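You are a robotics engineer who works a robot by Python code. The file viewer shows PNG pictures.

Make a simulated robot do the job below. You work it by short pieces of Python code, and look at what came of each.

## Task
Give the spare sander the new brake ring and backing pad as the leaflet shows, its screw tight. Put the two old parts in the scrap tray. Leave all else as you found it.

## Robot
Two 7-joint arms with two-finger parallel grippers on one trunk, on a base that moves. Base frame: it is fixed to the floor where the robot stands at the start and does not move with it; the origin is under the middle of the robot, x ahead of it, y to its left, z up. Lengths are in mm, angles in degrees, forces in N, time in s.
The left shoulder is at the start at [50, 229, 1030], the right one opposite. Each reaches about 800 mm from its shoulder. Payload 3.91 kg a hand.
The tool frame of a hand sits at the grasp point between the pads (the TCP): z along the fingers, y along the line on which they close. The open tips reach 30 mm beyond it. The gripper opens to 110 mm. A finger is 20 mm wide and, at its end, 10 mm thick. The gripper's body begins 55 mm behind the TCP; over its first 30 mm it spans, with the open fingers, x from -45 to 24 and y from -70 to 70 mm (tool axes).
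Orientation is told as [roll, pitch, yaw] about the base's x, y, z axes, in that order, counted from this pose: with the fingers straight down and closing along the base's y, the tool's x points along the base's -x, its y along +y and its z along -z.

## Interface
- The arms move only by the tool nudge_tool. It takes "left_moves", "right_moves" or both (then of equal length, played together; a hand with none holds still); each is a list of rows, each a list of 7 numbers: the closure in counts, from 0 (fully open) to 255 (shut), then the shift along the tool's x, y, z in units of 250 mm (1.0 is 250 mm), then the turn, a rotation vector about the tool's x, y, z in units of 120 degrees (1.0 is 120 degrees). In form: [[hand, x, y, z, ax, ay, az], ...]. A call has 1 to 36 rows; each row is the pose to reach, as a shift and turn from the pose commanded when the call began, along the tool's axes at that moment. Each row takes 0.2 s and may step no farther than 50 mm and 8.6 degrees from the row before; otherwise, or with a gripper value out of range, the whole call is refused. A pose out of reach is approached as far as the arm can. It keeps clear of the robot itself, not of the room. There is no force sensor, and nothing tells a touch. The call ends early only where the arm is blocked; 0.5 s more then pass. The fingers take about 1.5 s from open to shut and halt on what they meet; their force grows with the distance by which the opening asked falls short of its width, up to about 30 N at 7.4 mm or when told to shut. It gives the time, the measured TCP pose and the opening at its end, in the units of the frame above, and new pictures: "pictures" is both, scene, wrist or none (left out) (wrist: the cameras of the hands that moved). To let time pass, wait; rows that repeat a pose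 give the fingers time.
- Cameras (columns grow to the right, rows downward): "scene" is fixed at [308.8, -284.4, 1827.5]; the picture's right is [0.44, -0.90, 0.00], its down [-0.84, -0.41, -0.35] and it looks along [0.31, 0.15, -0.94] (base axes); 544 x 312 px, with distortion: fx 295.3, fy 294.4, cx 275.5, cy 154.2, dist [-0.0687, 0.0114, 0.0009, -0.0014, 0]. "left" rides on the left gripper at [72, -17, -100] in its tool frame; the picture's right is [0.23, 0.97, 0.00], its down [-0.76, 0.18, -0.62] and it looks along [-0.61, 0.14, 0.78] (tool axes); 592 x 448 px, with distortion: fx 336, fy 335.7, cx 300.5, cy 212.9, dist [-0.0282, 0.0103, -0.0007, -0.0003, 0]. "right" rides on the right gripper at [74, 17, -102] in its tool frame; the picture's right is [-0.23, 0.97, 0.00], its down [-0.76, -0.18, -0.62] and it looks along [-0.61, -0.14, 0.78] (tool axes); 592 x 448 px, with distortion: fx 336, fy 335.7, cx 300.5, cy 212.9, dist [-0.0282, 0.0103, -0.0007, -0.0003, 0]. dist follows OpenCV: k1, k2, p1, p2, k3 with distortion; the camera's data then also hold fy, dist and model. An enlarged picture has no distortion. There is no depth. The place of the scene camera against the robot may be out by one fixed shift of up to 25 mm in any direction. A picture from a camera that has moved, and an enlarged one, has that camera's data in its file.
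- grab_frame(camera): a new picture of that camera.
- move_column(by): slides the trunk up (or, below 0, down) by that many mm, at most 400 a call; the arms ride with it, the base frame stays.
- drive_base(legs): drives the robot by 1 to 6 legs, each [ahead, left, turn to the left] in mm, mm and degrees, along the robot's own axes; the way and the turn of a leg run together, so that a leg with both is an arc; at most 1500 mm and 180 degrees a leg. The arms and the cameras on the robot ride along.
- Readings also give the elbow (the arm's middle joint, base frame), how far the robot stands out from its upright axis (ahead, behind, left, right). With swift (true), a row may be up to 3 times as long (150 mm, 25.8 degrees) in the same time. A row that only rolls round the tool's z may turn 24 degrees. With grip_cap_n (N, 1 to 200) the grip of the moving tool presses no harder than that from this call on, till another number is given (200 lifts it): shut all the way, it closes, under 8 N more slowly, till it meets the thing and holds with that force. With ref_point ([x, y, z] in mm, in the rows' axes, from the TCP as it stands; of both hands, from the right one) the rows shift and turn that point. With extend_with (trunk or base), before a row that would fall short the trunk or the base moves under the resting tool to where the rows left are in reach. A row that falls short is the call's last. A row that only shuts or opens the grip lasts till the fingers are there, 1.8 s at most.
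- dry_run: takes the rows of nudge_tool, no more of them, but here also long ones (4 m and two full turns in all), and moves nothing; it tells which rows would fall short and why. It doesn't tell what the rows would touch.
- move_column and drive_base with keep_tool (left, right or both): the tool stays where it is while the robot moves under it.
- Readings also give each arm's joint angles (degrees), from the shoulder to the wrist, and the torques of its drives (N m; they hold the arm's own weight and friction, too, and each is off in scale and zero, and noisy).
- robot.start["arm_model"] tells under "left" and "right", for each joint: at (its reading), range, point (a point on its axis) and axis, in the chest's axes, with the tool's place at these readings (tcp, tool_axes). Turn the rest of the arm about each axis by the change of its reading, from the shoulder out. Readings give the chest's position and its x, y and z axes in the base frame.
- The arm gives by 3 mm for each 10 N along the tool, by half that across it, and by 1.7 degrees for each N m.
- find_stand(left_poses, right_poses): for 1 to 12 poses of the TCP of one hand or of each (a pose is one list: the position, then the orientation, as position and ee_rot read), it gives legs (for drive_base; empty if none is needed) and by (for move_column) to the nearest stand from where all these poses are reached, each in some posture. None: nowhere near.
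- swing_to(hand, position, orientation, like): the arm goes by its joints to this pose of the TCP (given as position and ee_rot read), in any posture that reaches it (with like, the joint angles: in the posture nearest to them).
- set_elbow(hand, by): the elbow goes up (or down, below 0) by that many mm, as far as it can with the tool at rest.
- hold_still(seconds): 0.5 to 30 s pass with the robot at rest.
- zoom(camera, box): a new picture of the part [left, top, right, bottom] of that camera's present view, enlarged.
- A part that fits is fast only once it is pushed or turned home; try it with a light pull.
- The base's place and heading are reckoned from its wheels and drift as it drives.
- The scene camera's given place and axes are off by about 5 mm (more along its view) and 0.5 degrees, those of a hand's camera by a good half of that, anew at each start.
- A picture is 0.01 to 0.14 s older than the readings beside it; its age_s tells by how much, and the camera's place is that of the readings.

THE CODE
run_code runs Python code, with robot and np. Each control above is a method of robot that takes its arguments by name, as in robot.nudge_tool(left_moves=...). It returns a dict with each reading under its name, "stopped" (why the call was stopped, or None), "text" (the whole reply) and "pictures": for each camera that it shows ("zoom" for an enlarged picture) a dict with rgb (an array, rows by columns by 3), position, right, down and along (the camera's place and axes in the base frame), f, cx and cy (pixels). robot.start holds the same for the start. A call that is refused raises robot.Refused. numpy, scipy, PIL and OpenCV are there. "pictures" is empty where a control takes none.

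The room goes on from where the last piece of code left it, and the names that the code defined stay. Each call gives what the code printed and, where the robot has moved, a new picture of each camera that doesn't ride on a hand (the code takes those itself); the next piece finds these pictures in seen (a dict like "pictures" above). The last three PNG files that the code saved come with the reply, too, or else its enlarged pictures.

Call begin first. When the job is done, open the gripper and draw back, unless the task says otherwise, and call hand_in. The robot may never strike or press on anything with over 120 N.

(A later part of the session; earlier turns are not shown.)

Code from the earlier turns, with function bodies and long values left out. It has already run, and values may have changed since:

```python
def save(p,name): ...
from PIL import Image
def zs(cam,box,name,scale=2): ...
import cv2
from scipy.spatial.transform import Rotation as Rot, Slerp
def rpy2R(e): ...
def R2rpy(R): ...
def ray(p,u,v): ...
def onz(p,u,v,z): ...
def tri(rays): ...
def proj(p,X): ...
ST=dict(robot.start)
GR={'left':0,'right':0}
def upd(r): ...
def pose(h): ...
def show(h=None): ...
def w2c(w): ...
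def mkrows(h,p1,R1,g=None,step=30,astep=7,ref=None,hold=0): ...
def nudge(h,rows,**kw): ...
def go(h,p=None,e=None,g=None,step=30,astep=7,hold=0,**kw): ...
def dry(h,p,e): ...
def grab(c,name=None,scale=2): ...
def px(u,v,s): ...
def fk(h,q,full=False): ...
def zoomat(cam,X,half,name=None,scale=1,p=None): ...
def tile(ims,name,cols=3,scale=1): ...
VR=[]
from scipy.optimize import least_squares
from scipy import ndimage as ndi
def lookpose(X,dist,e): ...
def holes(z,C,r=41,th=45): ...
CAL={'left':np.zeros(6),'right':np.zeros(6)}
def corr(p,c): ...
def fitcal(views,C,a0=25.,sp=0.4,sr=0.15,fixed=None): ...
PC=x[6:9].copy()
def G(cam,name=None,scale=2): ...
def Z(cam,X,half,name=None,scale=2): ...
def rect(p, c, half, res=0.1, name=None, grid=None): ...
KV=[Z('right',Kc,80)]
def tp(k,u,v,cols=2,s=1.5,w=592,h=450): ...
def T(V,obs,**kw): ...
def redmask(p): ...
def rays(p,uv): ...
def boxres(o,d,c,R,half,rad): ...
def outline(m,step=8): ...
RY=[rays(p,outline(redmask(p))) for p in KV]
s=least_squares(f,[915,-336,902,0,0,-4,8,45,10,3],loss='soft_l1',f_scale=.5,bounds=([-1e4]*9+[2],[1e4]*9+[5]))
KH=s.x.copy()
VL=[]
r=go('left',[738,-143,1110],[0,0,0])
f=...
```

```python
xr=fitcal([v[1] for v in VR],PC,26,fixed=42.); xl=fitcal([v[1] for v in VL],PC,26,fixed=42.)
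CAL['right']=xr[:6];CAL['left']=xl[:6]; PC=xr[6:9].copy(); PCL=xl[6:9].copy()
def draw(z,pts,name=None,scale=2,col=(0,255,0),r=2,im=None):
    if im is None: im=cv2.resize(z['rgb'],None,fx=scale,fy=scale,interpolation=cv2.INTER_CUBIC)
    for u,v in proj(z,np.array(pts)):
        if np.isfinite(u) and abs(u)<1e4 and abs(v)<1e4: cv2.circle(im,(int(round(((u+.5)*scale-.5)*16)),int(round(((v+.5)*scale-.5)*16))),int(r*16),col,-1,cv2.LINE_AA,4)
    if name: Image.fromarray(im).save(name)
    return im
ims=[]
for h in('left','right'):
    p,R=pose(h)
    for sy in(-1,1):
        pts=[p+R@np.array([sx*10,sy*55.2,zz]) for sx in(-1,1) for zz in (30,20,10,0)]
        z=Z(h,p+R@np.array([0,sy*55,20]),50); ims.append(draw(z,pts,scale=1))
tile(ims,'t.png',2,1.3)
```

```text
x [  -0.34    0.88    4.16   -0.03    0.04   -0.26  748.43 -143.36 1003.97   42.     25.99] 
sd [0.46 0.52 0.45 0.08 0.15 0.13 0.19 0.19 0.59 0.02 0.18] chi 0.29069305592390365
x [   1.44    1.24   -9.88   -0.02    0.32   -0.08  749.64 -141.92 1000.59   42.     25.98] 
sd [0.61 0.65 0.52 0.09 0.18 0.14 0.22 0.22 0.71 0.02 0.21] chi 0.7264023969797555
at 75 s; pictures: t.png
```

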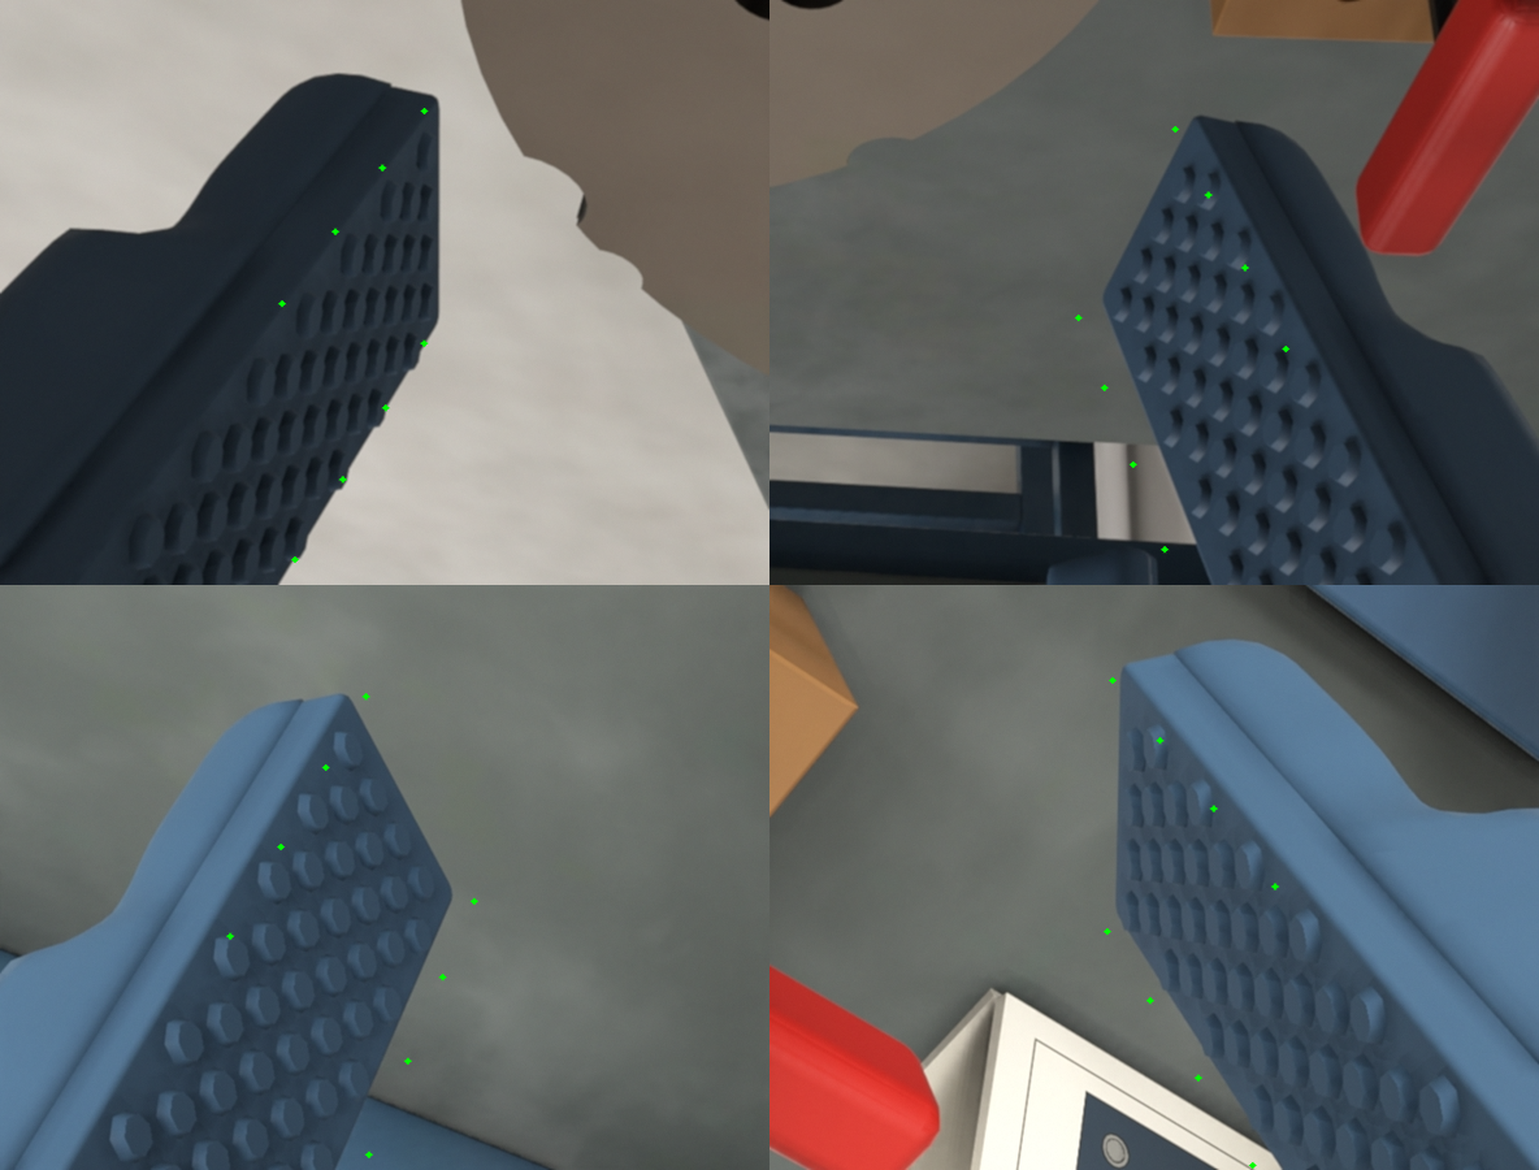

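```python
FO=[]
obs_={0:[(437,97),(438,318)],1:[(1198,116),(1103,298)],2:[(345,694),(452,895)],3:[(1123,666),(1116,912)]}
k=0
for h in('left','right'):
    p,R=pose(h)
    for sy in(-1,1):
        z=zoomat(h,p+R@np.array([0,sy*55,20]),50,p=G(h))
        for sx,uv in zip((1,-1),obs_[k]): FO.append((h,z,p,R,sx,sy,tp(k,*uv,s=1.3)))
        k+=1
views={'left':[v[1] for v in VL],'right':[v[1] for v in VR]}
OB={h:[holes(v,PC) for v in views[h]] for h in views}
def jres(x,pr=False):
    cal={'left':x[0:6],'right':x[6:12]}; cen={'left':x[12:15],'right':x[15:18]}; r,a0=x[18:20]; fg=x[20:23]; out=[(fg-[10,56,30])/[.5,.5,.3],(cen['left']-cen['right'])/1.5]; i=23
    for h in views:
        out+=[cal[h][:3]/[3,3,6],cal[h][3:]/.3]
        for v,ob in zip(views[h],OB[h]):
            e=x[i:i+6];i+=6; q=corr(corr(v,cal[h]),e); out+=[e[:3]/.4,e[3:]/.12]
            ob=np.array(ob); a=np.radians(a0+60*np.round((ob[:,2]-26)/60))
            out.append(((proj(q,cen[h]+r*np.stack([np.cos(a),np.sin(a),0*a],1))-ob[:,:2])/.4).ravel())
    for h,z,p,R,sx,sy,uv in FO:
        d=proj(corr(z,cal[h]),p+R@(fg*[sx,sy,1]))[0]-uv; out.append(d/2.)
        if pr: print(h,sx,sy,d)
    return np.concatenate(out)
s=least_squares(jres,np.r_[CAL['left'],CAL['right'],PCL,PC,42,26,10,56,30,np.zeros(6*20)]); x=s.x
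print(x[:6],x[6:12],x[12:15],x[15:18],x[18:23],2*s.cost/(len(s.fun)-len(x))); jres(x,True)
print(x[23:].reshape(-1,6))
```

```text
[  0.16   3.1  -12.15   0.04   0.31   0.  ] [ 0.13  1.63  3.56  0.01  0.02 -0.22] [ 749.09 -142.08 1002.76] [ 748.46 -143.16 1004.24] [42.12 25.95  9.76 56.66 30.28] 0.7570482799910004
left 1 -1 [-2.79 -1.51]
left -1 -1 [-4.07  1.65]
left 1 1 [-2.3 -0.4]
left -1 1 [-1.68  0.06]
right 1 -1 [ 2.45 -0.27]
right -1 -1 [ 2.01 -1.78]
right 1 1 [-0.1   2.81]
right -1 1 [0.88 2.18]
[[ 0.41 -0.52 -0.14  0.15  0.05  0.13]
 [ 0.97  0.13  0.36 -0.07  0.23  0.26]
 [ 0.01  0.08 -0.25  0.01  0.27 -0.43]
 [ 0.63  0.29  0.61 -0.12  0.23 -0.06]
 [ 0.19  0.51  0.01 -0.16 -0.01  0.07]
 [ 0.65 -0.03 -1.14  0.1   0.21  0.09]
 [ 0.07 -0.31  0.48  0.07 -0.03  0.07]
 [ 0.99 -0.    0.4  -0.03  0.31  0.02]
 [ 0.14  0.01  0.27 -0.03 -0.08  0.06]
 [-0.4  -0.33 -0.79  0.1  -0.08 -0.08]
 [ 0.02 -0.24  0.23  0.05  0.02 -0.03]
 [-0.3  -0.09 -0.22  0.03 -0.02 -0.08]
 [-0.    0.19 -0.39 -0.05  0.05 -0.06]
 [-0.39 -0.04  0.41 -0.01 -0.14  0.02]
 [-0.44 -0.22 -0.07  0.07 -0.07 -0.14]
 [-0.19 -0.09 -0.58  0.03 -0.09  0.06]
 [-0.04 -0.39  0.53  0.17 -0.19  0.02]
 [ 0.21 -0.19 -0.15 -0.    0.11  0.01]
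 [-0.17 -0.05 -0.41 -0.    0.01 -0.08]
 [-0.32  0.1   0.46 -0.07 -0.1  -0.  ]]
at 75 s; pictures: 137_zoom.png, 139_zoom.png, 141_zoom.png
```

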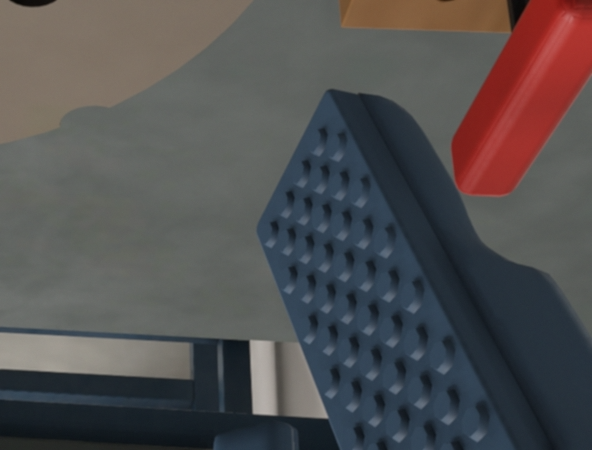

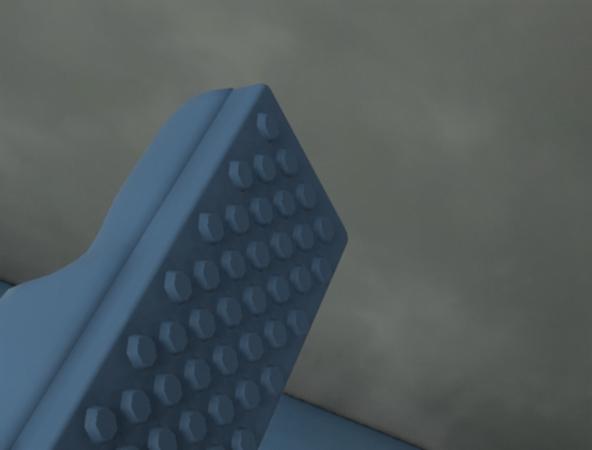

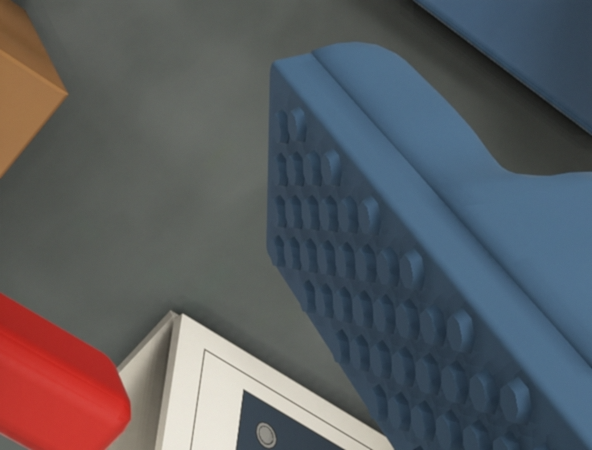

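```python
CAL['left']=x[:6].copy();CAL['right']=x[6:12].copy();PCL=x[12:15].copy();PC=x[15:18].copy()
go('left',[700,10,1090],[0,-30,-70])
go('right',[915.3,-336,980],[0,0,-4.1])
go('right',[915.3,-336,940],[0,0,-4.1]); show('right')
z=Z('right',KH[:3],130,'z1.png')
p,R=pose('right')
o,d=rays(z,outline(redmask(z)))
s=least_squares(lambda x: boxres(o,d,np.r_[x[:2],KH[2]],Rot.from_euler('z',x[2],degrees=True).as_matrix(),np.array([8.2,45,10.2]),4),[915,-336,-4],loss='soft_l1',f_scale=.3); print(s.x,np.std(s.fun))
```

```text
right p [914.4, -336.3, 939.2] r [-0.1, -0.4, -3.6] w 110.3 q [81.6, 22.7, -102.8, 46.0, 95.3, -72.7, 27.3] tq [16.08, 0.45, 4.16, -1.78, 0.12, -0.02, -0.02] elb [643.2, -431.7, 1216.2] t 78.9
[ 917.8  -335.79   -3.98] 0.11670348703680464
at 79 s; pictures: scene, z1.png
```

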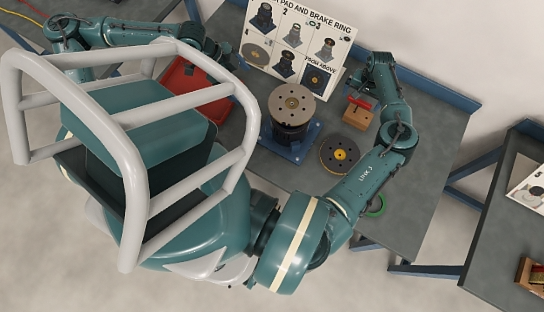

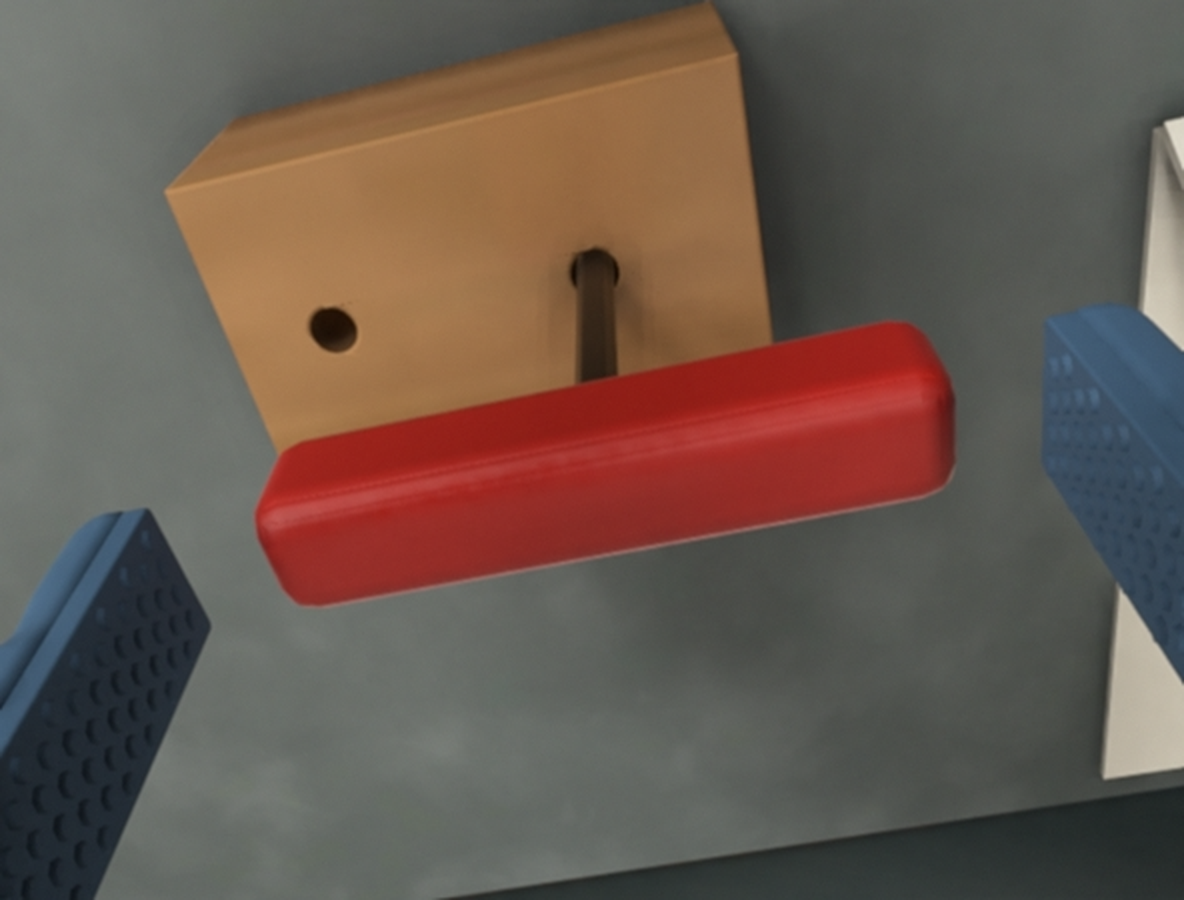

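```python
def fitkey(zs_,x0,half=(8,45,10),rad=4,free=(0,1,2,5)):
    RY=[rays(z,outline(redmask(z))) for z in zs_]; x0=np.array(x0,float); free=list(free)
    def f(y):
        x=x0.copy(); x[free]=y
        return np.concatenate([boxres(o,d,x[:3],Rot.from_euler('xyz',x[3:6],degrees=True).as_matrix(),np.array(half),rad) for o,d in RY])
    s=least_squares(f,x0[free],loss='soft_l1',f_scale=.3); x0[free]=s.x; print(x0,np.std(s.fun),np.mean(s.fun)); return x0
zA=z
for rad in (3,4,5): fitkey([zA],[916,-336,902,0,0,-4],rad=rad)
print(onz(zA,*px(595,271,2),830.3),onz(zA,*px(333,329,2),830.3))
go('right',[916,-336,965],[0,0,-4]); go('right',[916,-336,965],[0,0,176-10],astep=8) if False else None
go('right',[916,-336,970],[0,0,86],astep=8); zB=Z('right',KH[:3],130)
go('right',[916,-336,970],[0,0,176],astep=8); zC=Z('right',KH[:3],130); show('right')
for zz in ([zB],[zC],[zA,zC],[zA,zB,zC]): fitkey(zz,[916,-336,902,0,0,-4])
tile([zA,zB,zC],'t.png',3)
```

```text
[ 917.59 -335.76  902.4     0.      0.     -3.98] 0.18650166019835882 0.08065391754748202
[ 916.52 -335.62  904.49    0.      0.     -3.9 ] 0.33608072815707885 0.18438189837472954
[ 914.37 -335.85  908.52    0.      0.     -3.87] 0.7038240622270888 0.07388689197066813
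[ 917.13 -335.5   830.3 ] [ 913.67 -386.19  830.3 ]
right p [916.4, -336.2, 969.4] r [-0.2, 0.3, 176.3] w 110.3 q [84.8, 24.5, -100.5, 49.0, 94.8, -77.0, -151.6] tq [15.56, 0.52, 4.27, -1.15, 0.06, 0.0, 0.11] elb [642.2, -441.0, 1225.5] t 85.3
[ 915.54 -335.49  903.7     0.      0.     -4.02] 0.3660805581128309 0.12323430497402613
[ 914.47 -336.99  902.73    0.      0.     -3.66] 0.38290187366260414 0.20611173039965655
[ 915.82 -336.16  905.69    0.      0.     -3.82] 0.6224723665591917 -0.0003642686555362443
[ 915.64 -336.1   905.61    0.      0.     -3.91] 0.6210725067100472 -0.005846998385115164
at 85 s; pictures: scene, t.png
```

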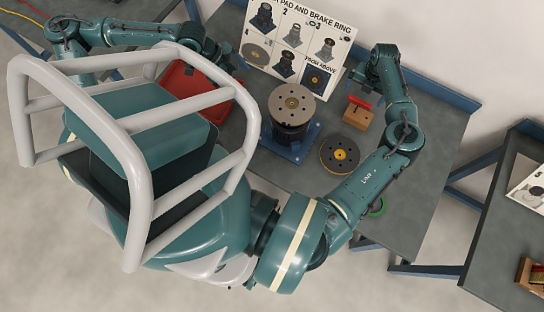

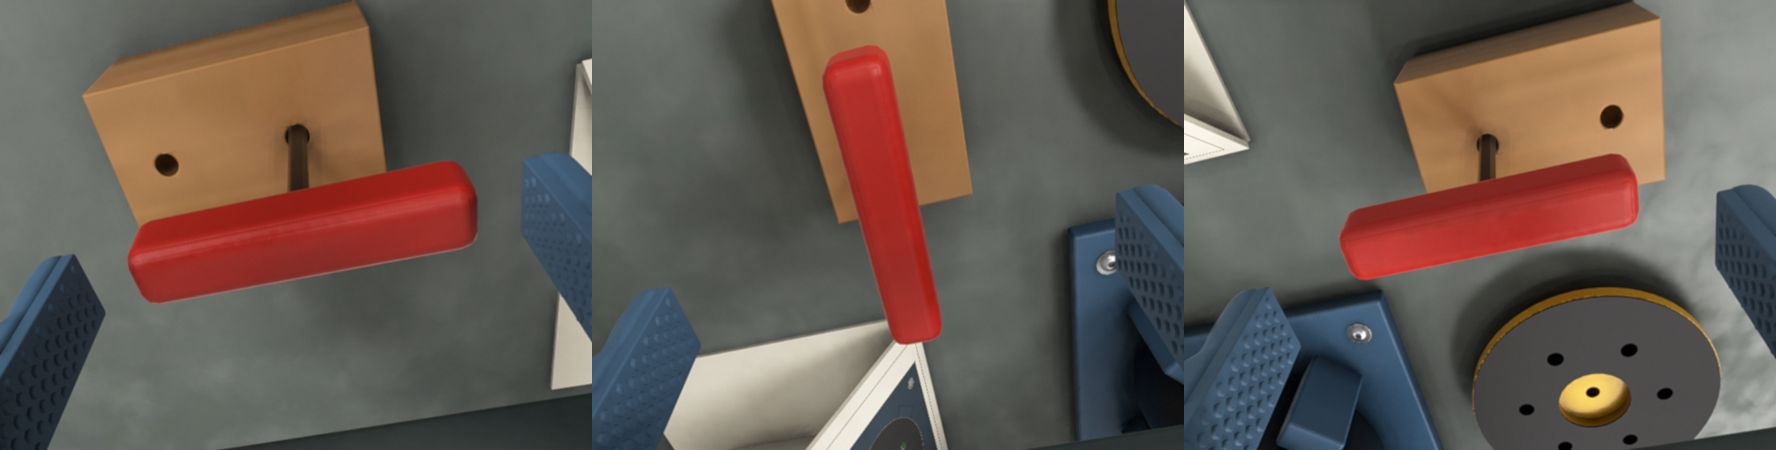

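```python
CMD={h:pose(h) for h in('left','right')}
def blend(h,k):
    p,R=CMD[h]; pm,Rm=pose(h)
    CMD[h]=(p+k*(pm-p),R@Rot.from_rotvec(k*Rot.from_matrix(R.T@Rm).as_rotvec()).as_matrix())
def asR(e): return np.array(e) if np.shape(e)==(3,3) else rpy2R(e)
def path(h,poses,g=None,k=0.,**kw):
    # poses: list of (p,R) absolute
    p0,Rr=CMD[h]; g=GR[h] if g is None else g; rows=[]; prev=np.zeros(3)
    for p,R in poses:
        rv=Rot.from_matrix(Rr.T@R).as_rotvec(degrees=True); n=np.linalg.norm(rv)
        if n>1e-6:
            alt=rv*(n-360)/n
            if np.linalg.norm(alt-prev)<np.linalg.norm(rv-prev): rv=alt
        prev=rv
        rows.append([g,*(Rr.T@(p-p0)/250),*(rv/120)])
    r=nudge(h,rows,**kw)
    if r['stopped']: CMD[h]=pose(h)
    else:
        CMD[h]=(np.array(poses[-1][0],float),poses[-1][1])
        if k: blend(h,k)
    return r
def mv(h,p=None,e=None,g=None,step=30,astep=7,hold=0,k=0.2,d=None,quiet=False,**kw):
    p0,Rr=CMD[h]
    p1=p0.copy() if p is None else np.array(p,float)
    if d is not None: p1=p1+np.array(d,float)
    R1=Rr if e is None else asR(e)
    rv=Rot.from_matrix(Rr.T@R1).as_rotvec()
    n=int(max(1,np.ceil(np.linalg.norm(p1-p0)/step),np.ceil(np.degrees(np.linalg.norm(rv))/astep)))
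    ps=[(p0+(p1-p0)*i/n,Rr@Rot.from_rotvec(rv*i/n).as_matrix()) for i in range(1,n+1)]; ps+=[ps[-1]]*hold
    while ps:
        r=path(h,ps[:36],g,k=(k if len(ps)<=36 else 0),**kw); ps=ps[36:]
        if r['stopped']: break
    pe,Re=pose(h); ae=np.degrees(Rot.from_matrix(Re.T@R1).magnitude())
    if not quiet and (np.linalg.norm(pe-p1)>2 or ae>1.0): print('mv: off by',pe-p1,round(ae,1))
    return r
def grip(h,w=None,c=None,**kw):
    c=w2c(w) if c is None else c
    r=nudge(h,[[c,0,0,0,0,0,0]],**kw); print(h,'width',ST[h+'_gripper_width']); return r
mv('right',[915.7,-336.1,965],[0,0,86],astep=8); show('right')
mv('right',[915.7,-336.1,950],[0,0,-4],astep=8); show('right')
mv('right',[915.7,-336.1,916],[0,0,-4],step=12); show('right')
z=Z('right',KH[:3],150,'z1.png'); fitkey([z],[916,-336,904,0,0,-4],free=(0,1,5))
```

```text
mv: off by [ 0.8 -0.9  1.8] 0.6
right p [916.5, -337.0, 966.8] r [-0.3, 0.5, 85.8] w 110.3 q [85.1, 24.1, -101.9, 48.8, 95.4, -76.5, -60.9] tq [15.13, 0.9, 4.43, -1.1, 0.03, -0.02, 0.05] elb [641.0, -436.9, 1224.8] t 88.1
right p [915.6, -336.7, 950.3] r [-0.1, 0.2, -4.4] w 110.3 q [85.9, 22.9, -107.4, 47.3, 100.3, -73.7, 28.2] tq [15.27, 0.8, 4.26, -2.13, 0.15, 0.03, 0.01] elb [643.0, -433.1, 1219.4] t 90.9
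right p [914.9, -336.2, 915.5] r [-0.1, 0.2, -4.2] w 110.3 q [81.8, 21.0, -106.7, 43.0, 99.3, -71.2, 26.1] tq [15.38, 0.32, 4.01, -1.75, 0.26, -0.07, 0.02] elb [646.4, -423.4, 1204.1] t 91.9
[ 917.08 -335.26  904.      0.      0.     -3.96] 0.3690947322371048 0.12990967015774676
at 92 s; pictures: scene, z1.png
```

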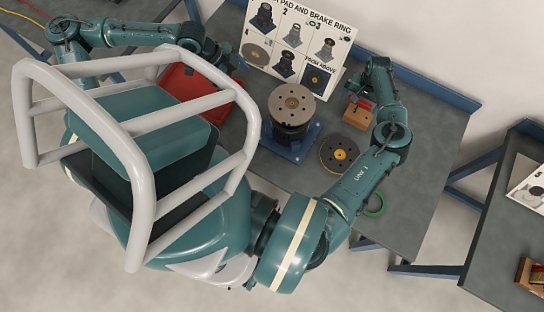

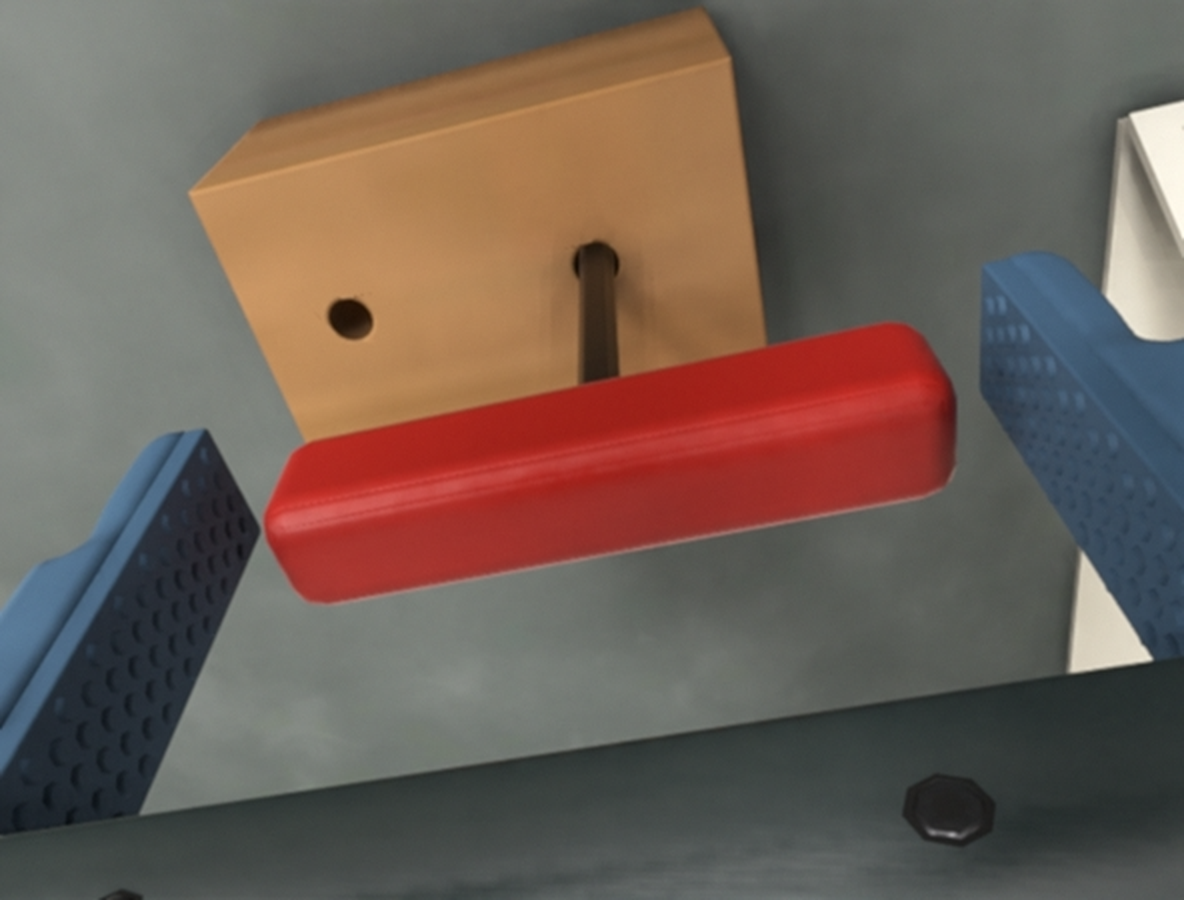

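```python
mv('right',d=[1.4,0.6,0],k=0); show('right')
KEY_PICK=(CMD['right'][0].copy(),CMD['right'][1].copy())
grip('right',w=92); grip('right',c=255); show('right')
KEY_PICKM=pose('right')
mv('right',d=[0,0,20],step=7,k=0); z1=Z('right',[916,-336,850],100)
mv('right',d=[0,0,45],step=10,k=0); z2=Z('right',[916,-336,850],100); show('right')
tile([z1,z2],'t.png',2,1.5)
```

```text
right p [917.2, -335.4, 916.5] r [0.0, 0.2, -4.2] w 110.3 q [81.8, 20.7, -106.6, 42.4, 99.4, -71.3, 25.9] tq [15.48, 0.38, 3.63, -1.74, 0.12, -0.06, 0.02] elb [642.8, -421.1, 1199.3] t 92.4
right width 91.8
right width 89.4
right p [916.2, -334.4, 916.5] r [0.0, 0.2, -4.2] w 89.4 q [81.7, 20.7, -106.5, 42.4, 99.3, -71.3, 25.8] tq [15.69, 0.36, 3.69, -1.71, 0.15, 0.03, 0.04] elb [642.8, -421.1, 1199.3] t 94.1
right p [917.9, -334.6, 981.1] r [-0.1, 0.2, -4.2] w 89.4 q [89.2, 23.9, -107.0, 49.3, 101.0, -76.6, 28.7] tq [16.98, 0.53, 4.45, -1.81, 0.17, -0.04, 0.02] elb [644.9, -439.4, 1238.1] t 96.5
at 97 s; pictures: scene, t.png
```

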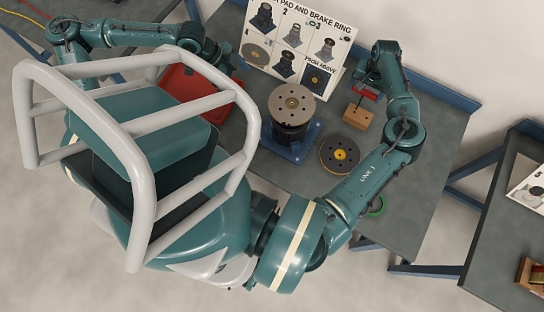

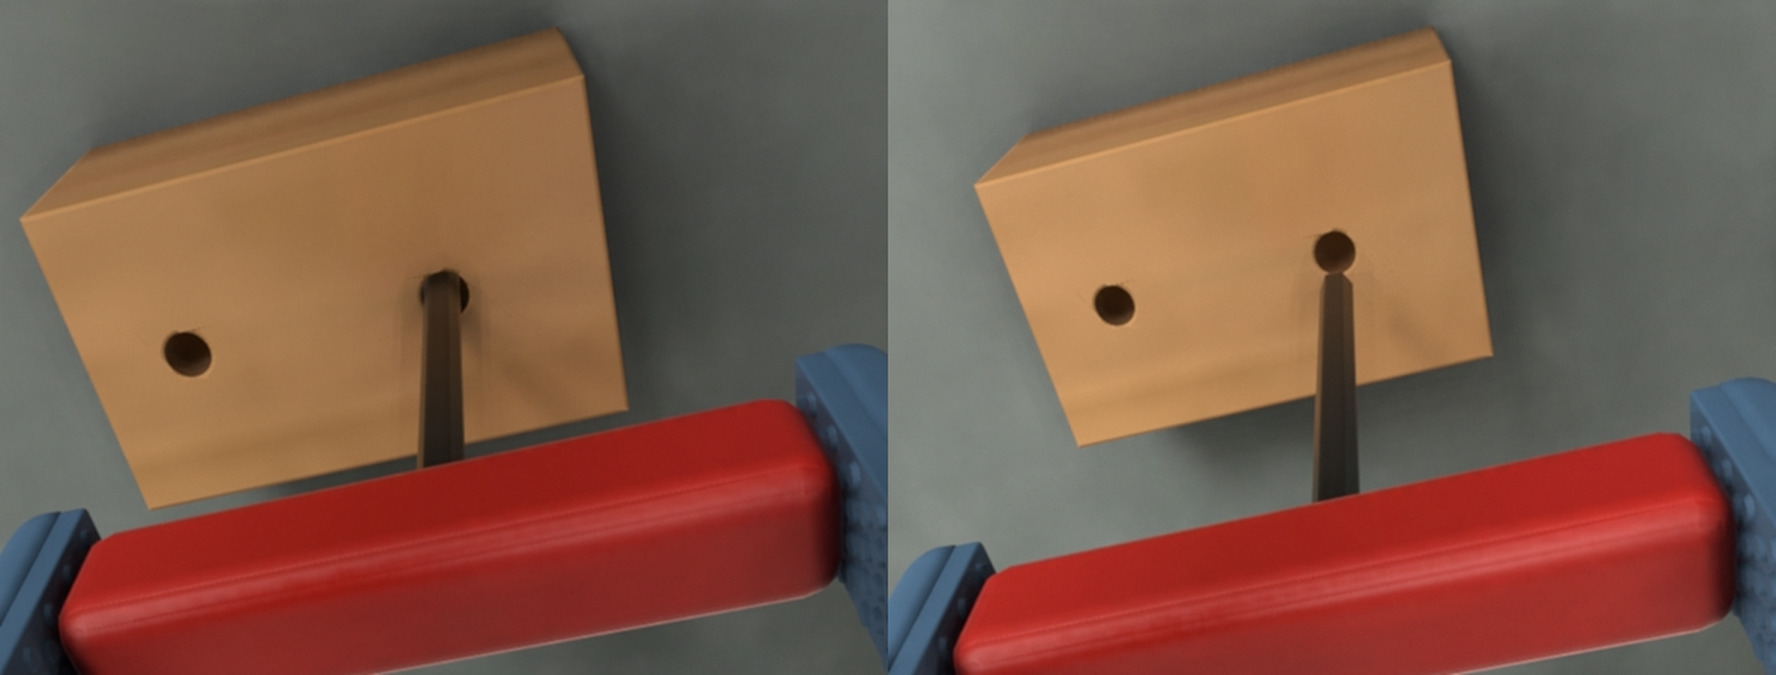

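```python
mv('right',[860,-330,1180],[0,0,-4])
mv('right',[PC[0],PC[1],1165],[0,0,-4]); show('right')
mv('left',[700,-20,1010],[0,-45,-68]); show('left')
p,R=pose('right'); tip=p+R@[0,0,130]
za=Z('right',tip,38,'z1.png'); zb=Z('left',tip-[0,0,12],50,'z2.png'); G('left','l.png')
```

```text
mv: off by [-1.2  1.6  0.3] 0.3
right p [748.0, -142.5, 1163.7] r [0.0, 0.2, -4.2] w 89.4 q [112.6, 20.0, -99.7, 91.9, 111.2, -87.9, 74.3] tq [12.2, 0.43, 5.9, -2.91, 0.29, -0.09, 0.01] elb [628.3, -417.4, 1359.9] t 100.5
left p [699.9, -20.4, 1010.5] r [-0.1, -44.7, -67.8] w 110.4 q [77.5, 56.1, -96.9, 124.6, 72.0, -35.3, 3.4] tq [11.75, 0.83, 5.19, 1.43, 0.02, 0.59, -0.04] elb [531.9, 371.6, 1204.1] t 101.5
at 101 s; pictures: scene, z1.png, z2.png, l.png
```

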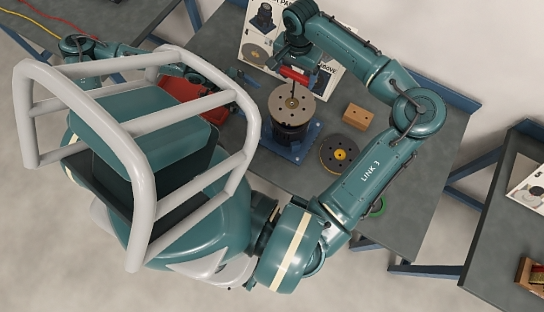

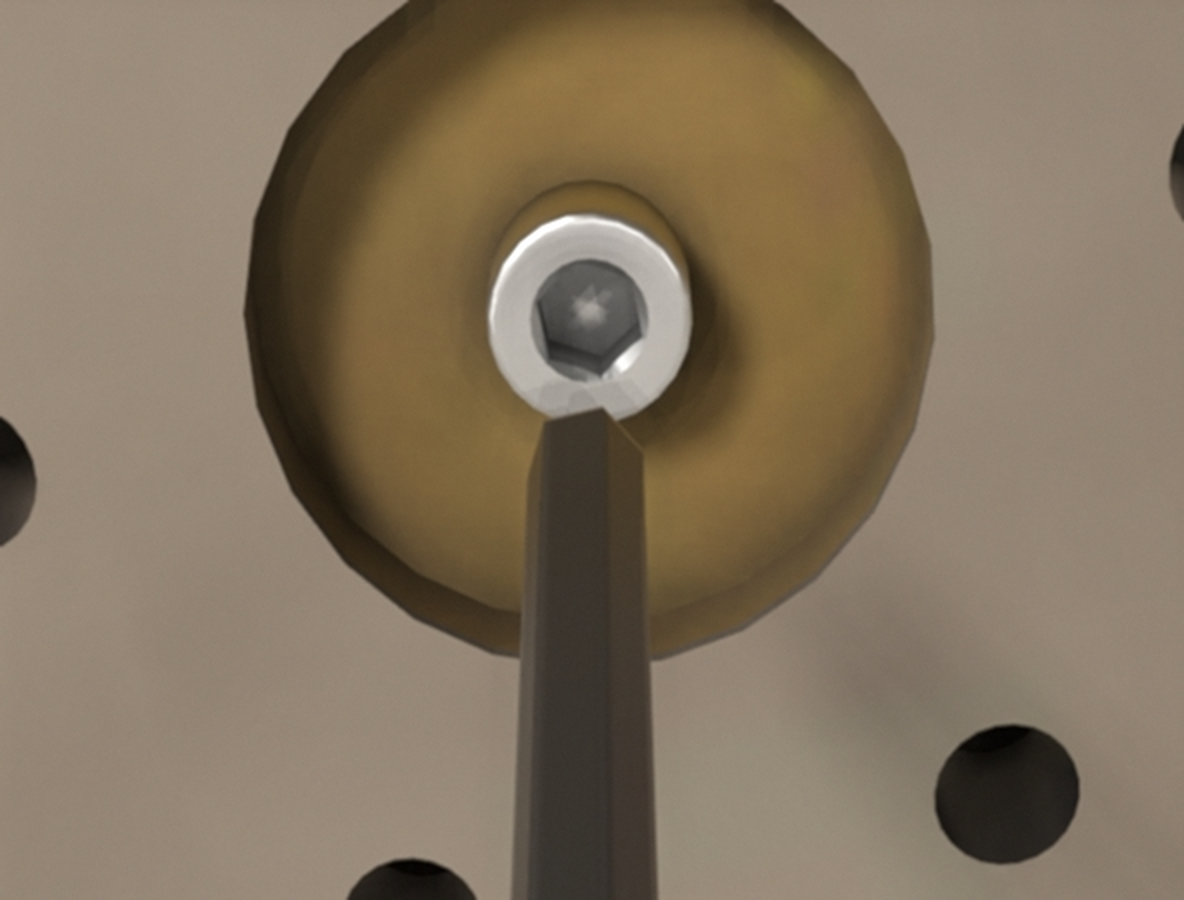

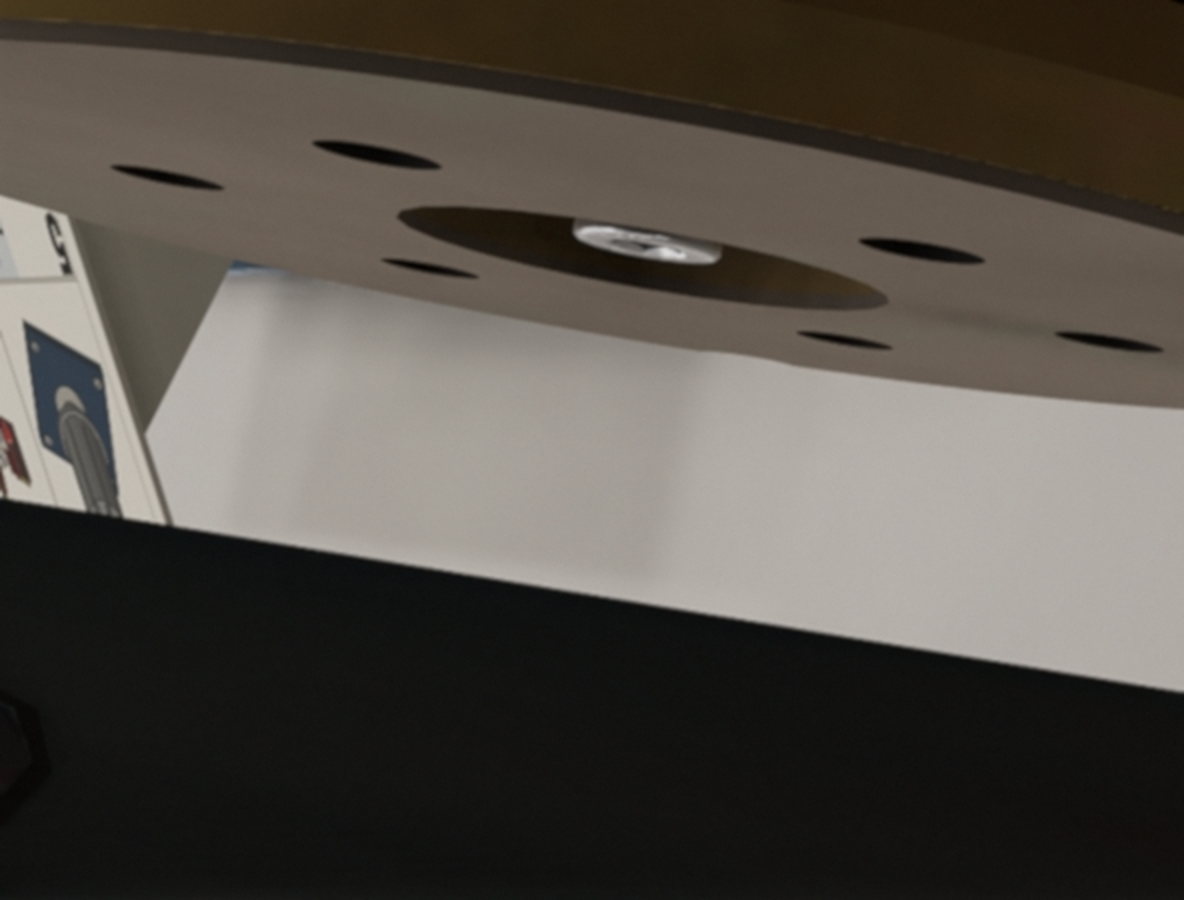

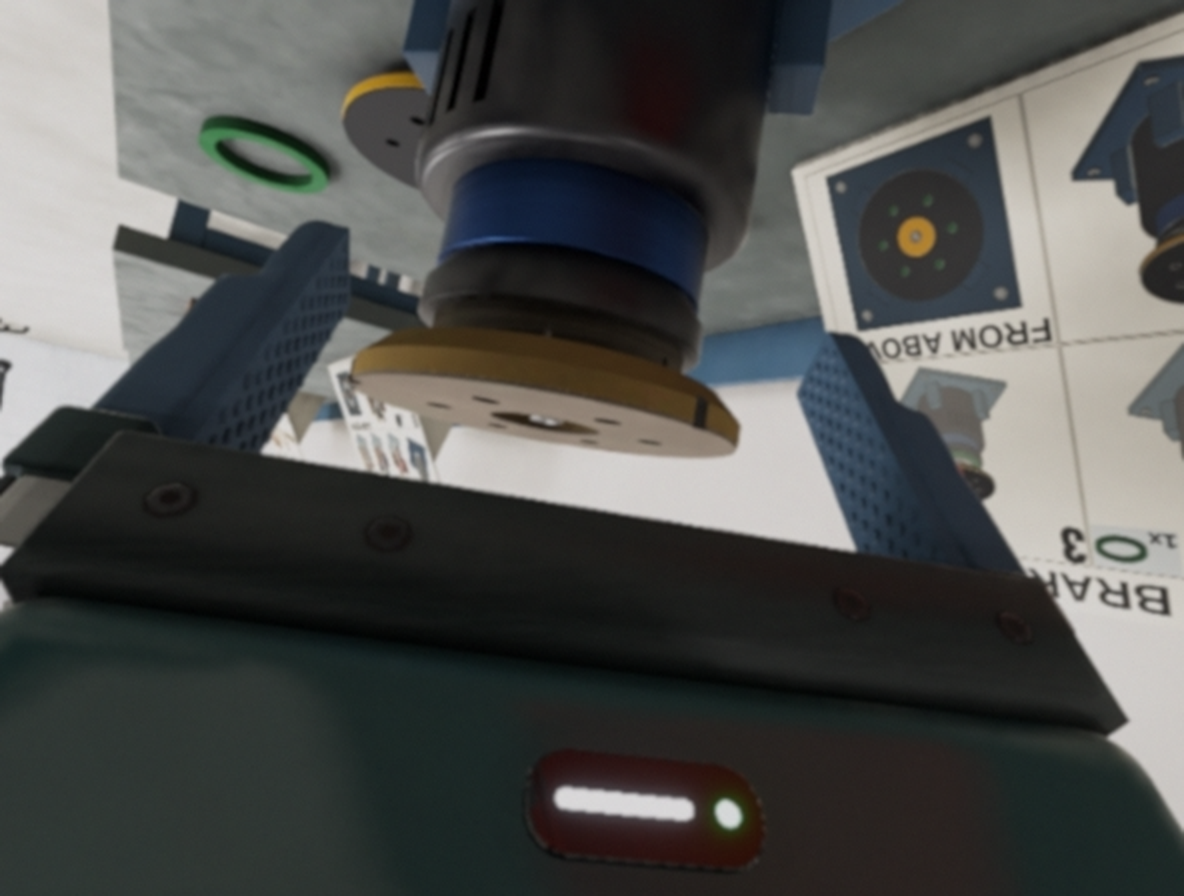

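```python
mv('left',[700,-20,1042],[0,-42,-68]); show('left')
mv('right',[PC[0],PC[1],1150],[0,0,-94],astep=8); show('right')
p,R=pose('right'); tip=p+R@[0,0,130]
za=Z('right',tip,38,'z1.png'); zb=Z('left',PC+[0,0,10],38,'z2.png')
```

```text
left p [699.8, -20.3, 1041.8] r [-0.4, -42.0, -67.6] w 110.4 q [83.6, 55.7, -96.1, 126.2, 77.7, -41.0, 4.5] tq [10.94, -0.02, 4.95, 1.19, -0.02, 0.49, -0.03] elb [535.3, 370.1, 1222.4] t 102.3
right p [748.9, -143.5, 1150.6] r [-0.1, 0.0, -94.1] w 89.4 q [118.5, 18.3, -109.8, 92.6, 116.9, -79.8, 161.5] tq [12.14, 0.74, 5.22, -3.51, 0.06, 0.15, 0.03] elb [617.9, -409.6, 1384.4] t 105.1
at 105 s; pictures: scene, z1.png, z2.png
```

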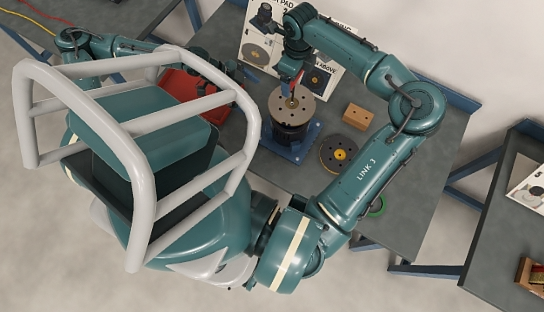

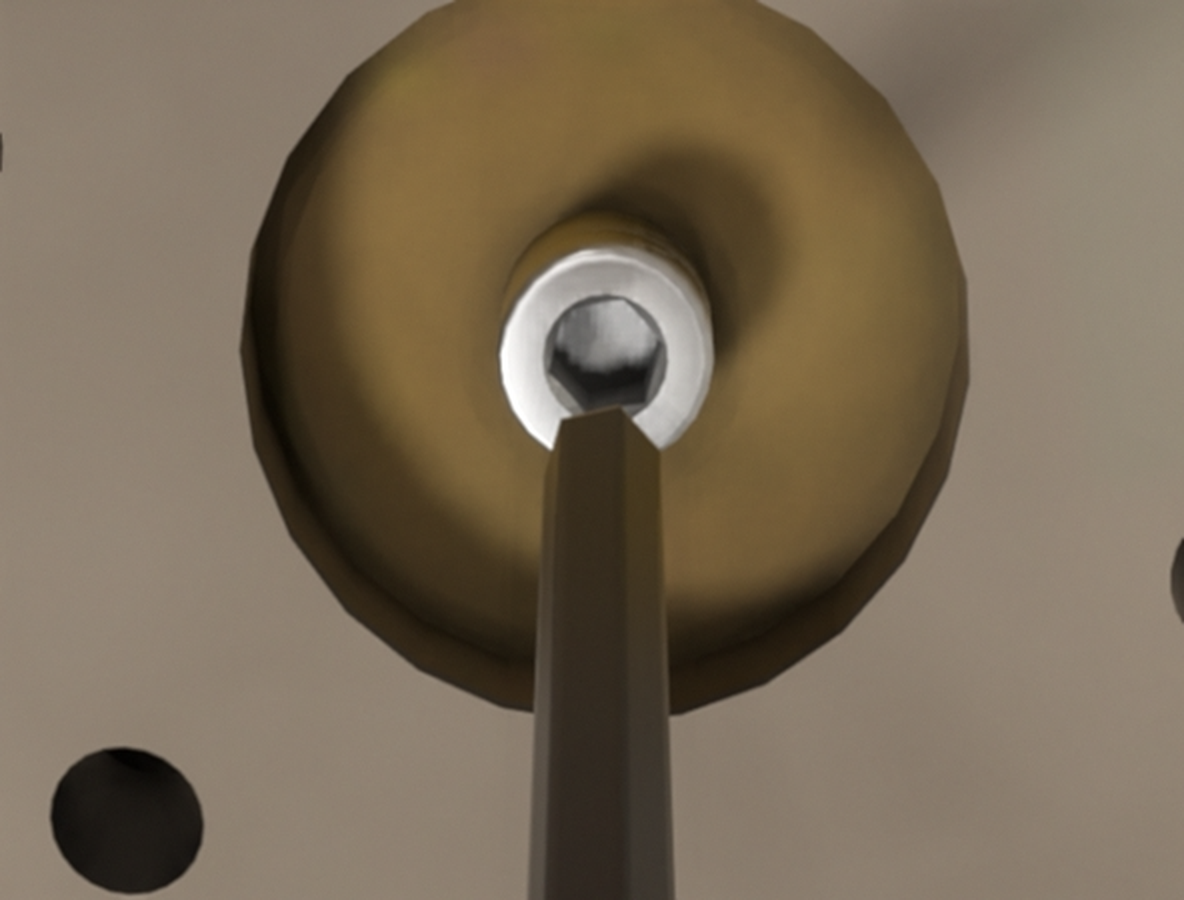

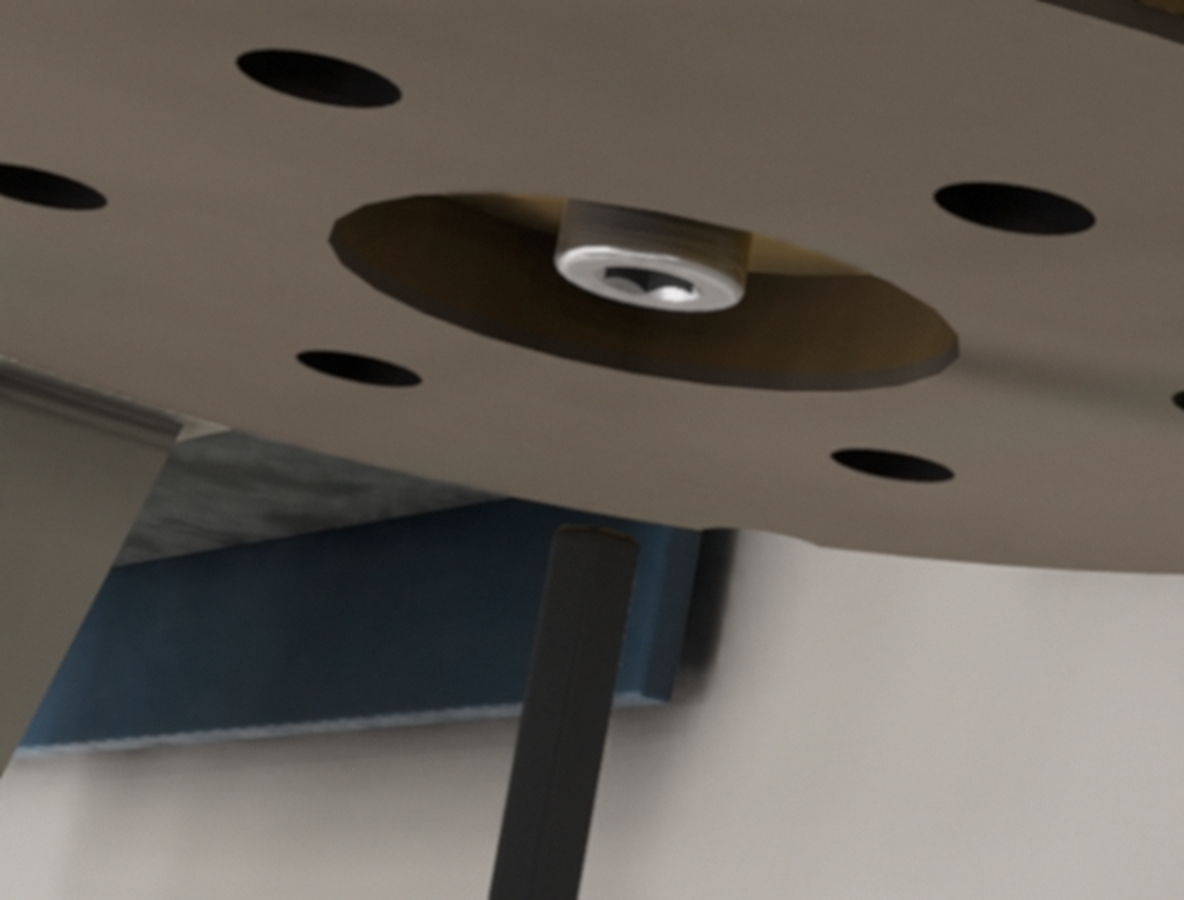

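```python
S,e1=tri([ray(za,*px(607,355,2)),ray(zb,*px(650,279,2))]); K,e2=tri([ray(za,*px(604,462.5,2)),ray(zb,*px(595,544,2))])
print(S,e1,K,e2,K-S)
print('screw from right only',onz(za,*px(607,355,2),1003.3),' left only',onz(zb,*px(650,279,2),1002))
p,R=pose('right'); print('tip tool',R.T@(K-p))
for zz in (1019,1020,1021,1022,1023): print(zz,R.T@(onz(za,*px(604,462.5,2),zz)-p))
```

```text
[ 749.93 -143.64 1001.75] [0.7605950727212076, 0.7605950727213739] [ 749.56 -143.98 1020.77] [0.681958822968494, 0.6819588229685534] [-0.37 -0.34 19.01]
screw from right only [ 749.39 -143.61 1003.3 ]  left only [ 749.93 -141.93 1002.  ]
tip tool [ -0.43   0.92 129.83]
1019 [ -1.38   0.23 131.6 ]
1020 [ -1.07   0.3  130.6 ]
1021 [ -0.76   0.36 129.6 ]
1022 [ -0.45   0.43 128.6 ]
1023 [ -0.14   0.5  127.6 ]
at 105 s; pictures: none, as the robot has not moved
```

```python
mv('right',d=[0.2,0.2,-16],step=5,k=0); show('right')
def look2(name='t.png',X=None,h=25):
    X=PC if X is None else X
    global za,zb
    za=Z('right',X+[0,0,0],h); zb=Z('left',X+[0,0,4],h); tile([za,zb],name,2,1.5)
look2()
```

```text
right p [749.7, -143.2, 1134.5] r [-0.1, -0.1, -93.9] w 89.4 q [117.0, 18.3, -110.6, 93.4, 115.4, -78.2, 162.0] tq [12.06, 0.81, 5.09, -3.03, 0.06, 0.13, 0.06] elb [623.2, -411.3, 1375.6] t 106.3
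at 106 s; pictures: scene, t.png
```

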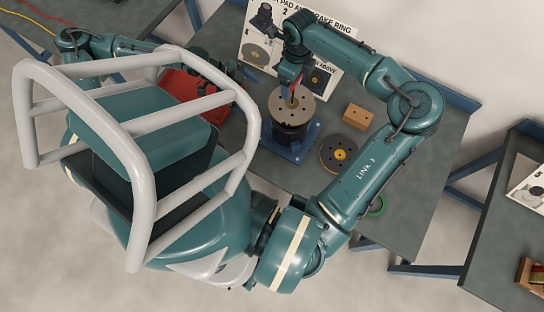

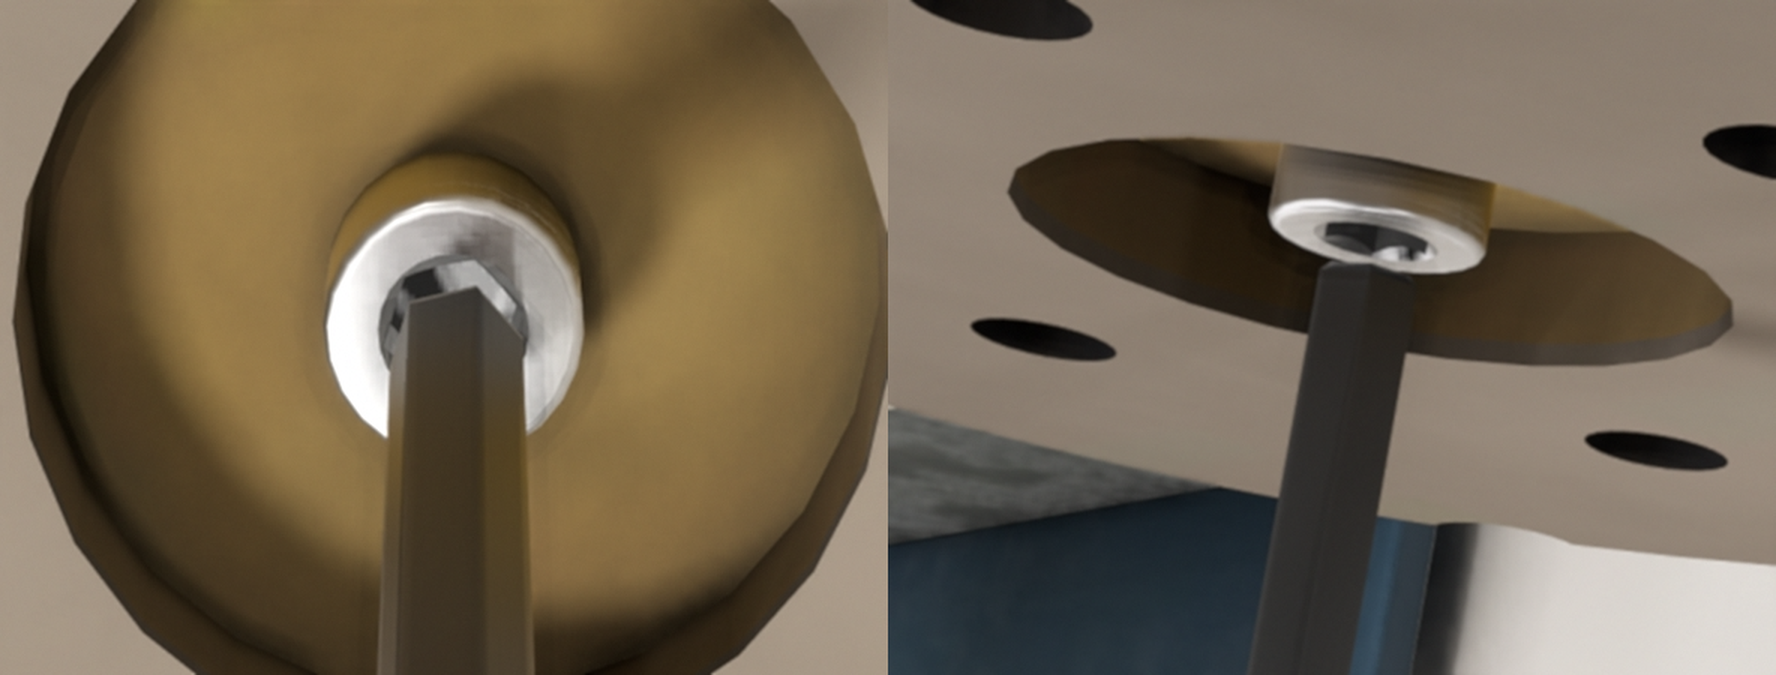

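```python
mv('right',d=[-0.1,0.2,-8],step=2,k=0); show('right'); print(CMD['right'][0])
look2()
```

```text
right p [749.4, -142.7, 1127.8] r [-0.1, 0.0, -93.9] w 89.4 q [117.1, 17.9, -112.1, 93.6, 115.7, -76.7, 161.9] tq [10.53, 0.12, 4.25, -3.08, -0.02, 0.22, 0.03] elb [623.9, -408.1, 1379.4] t 107.5
[ 748.65 -142.83 1126.12]
at 108 s; pictures: scene, t.png
```

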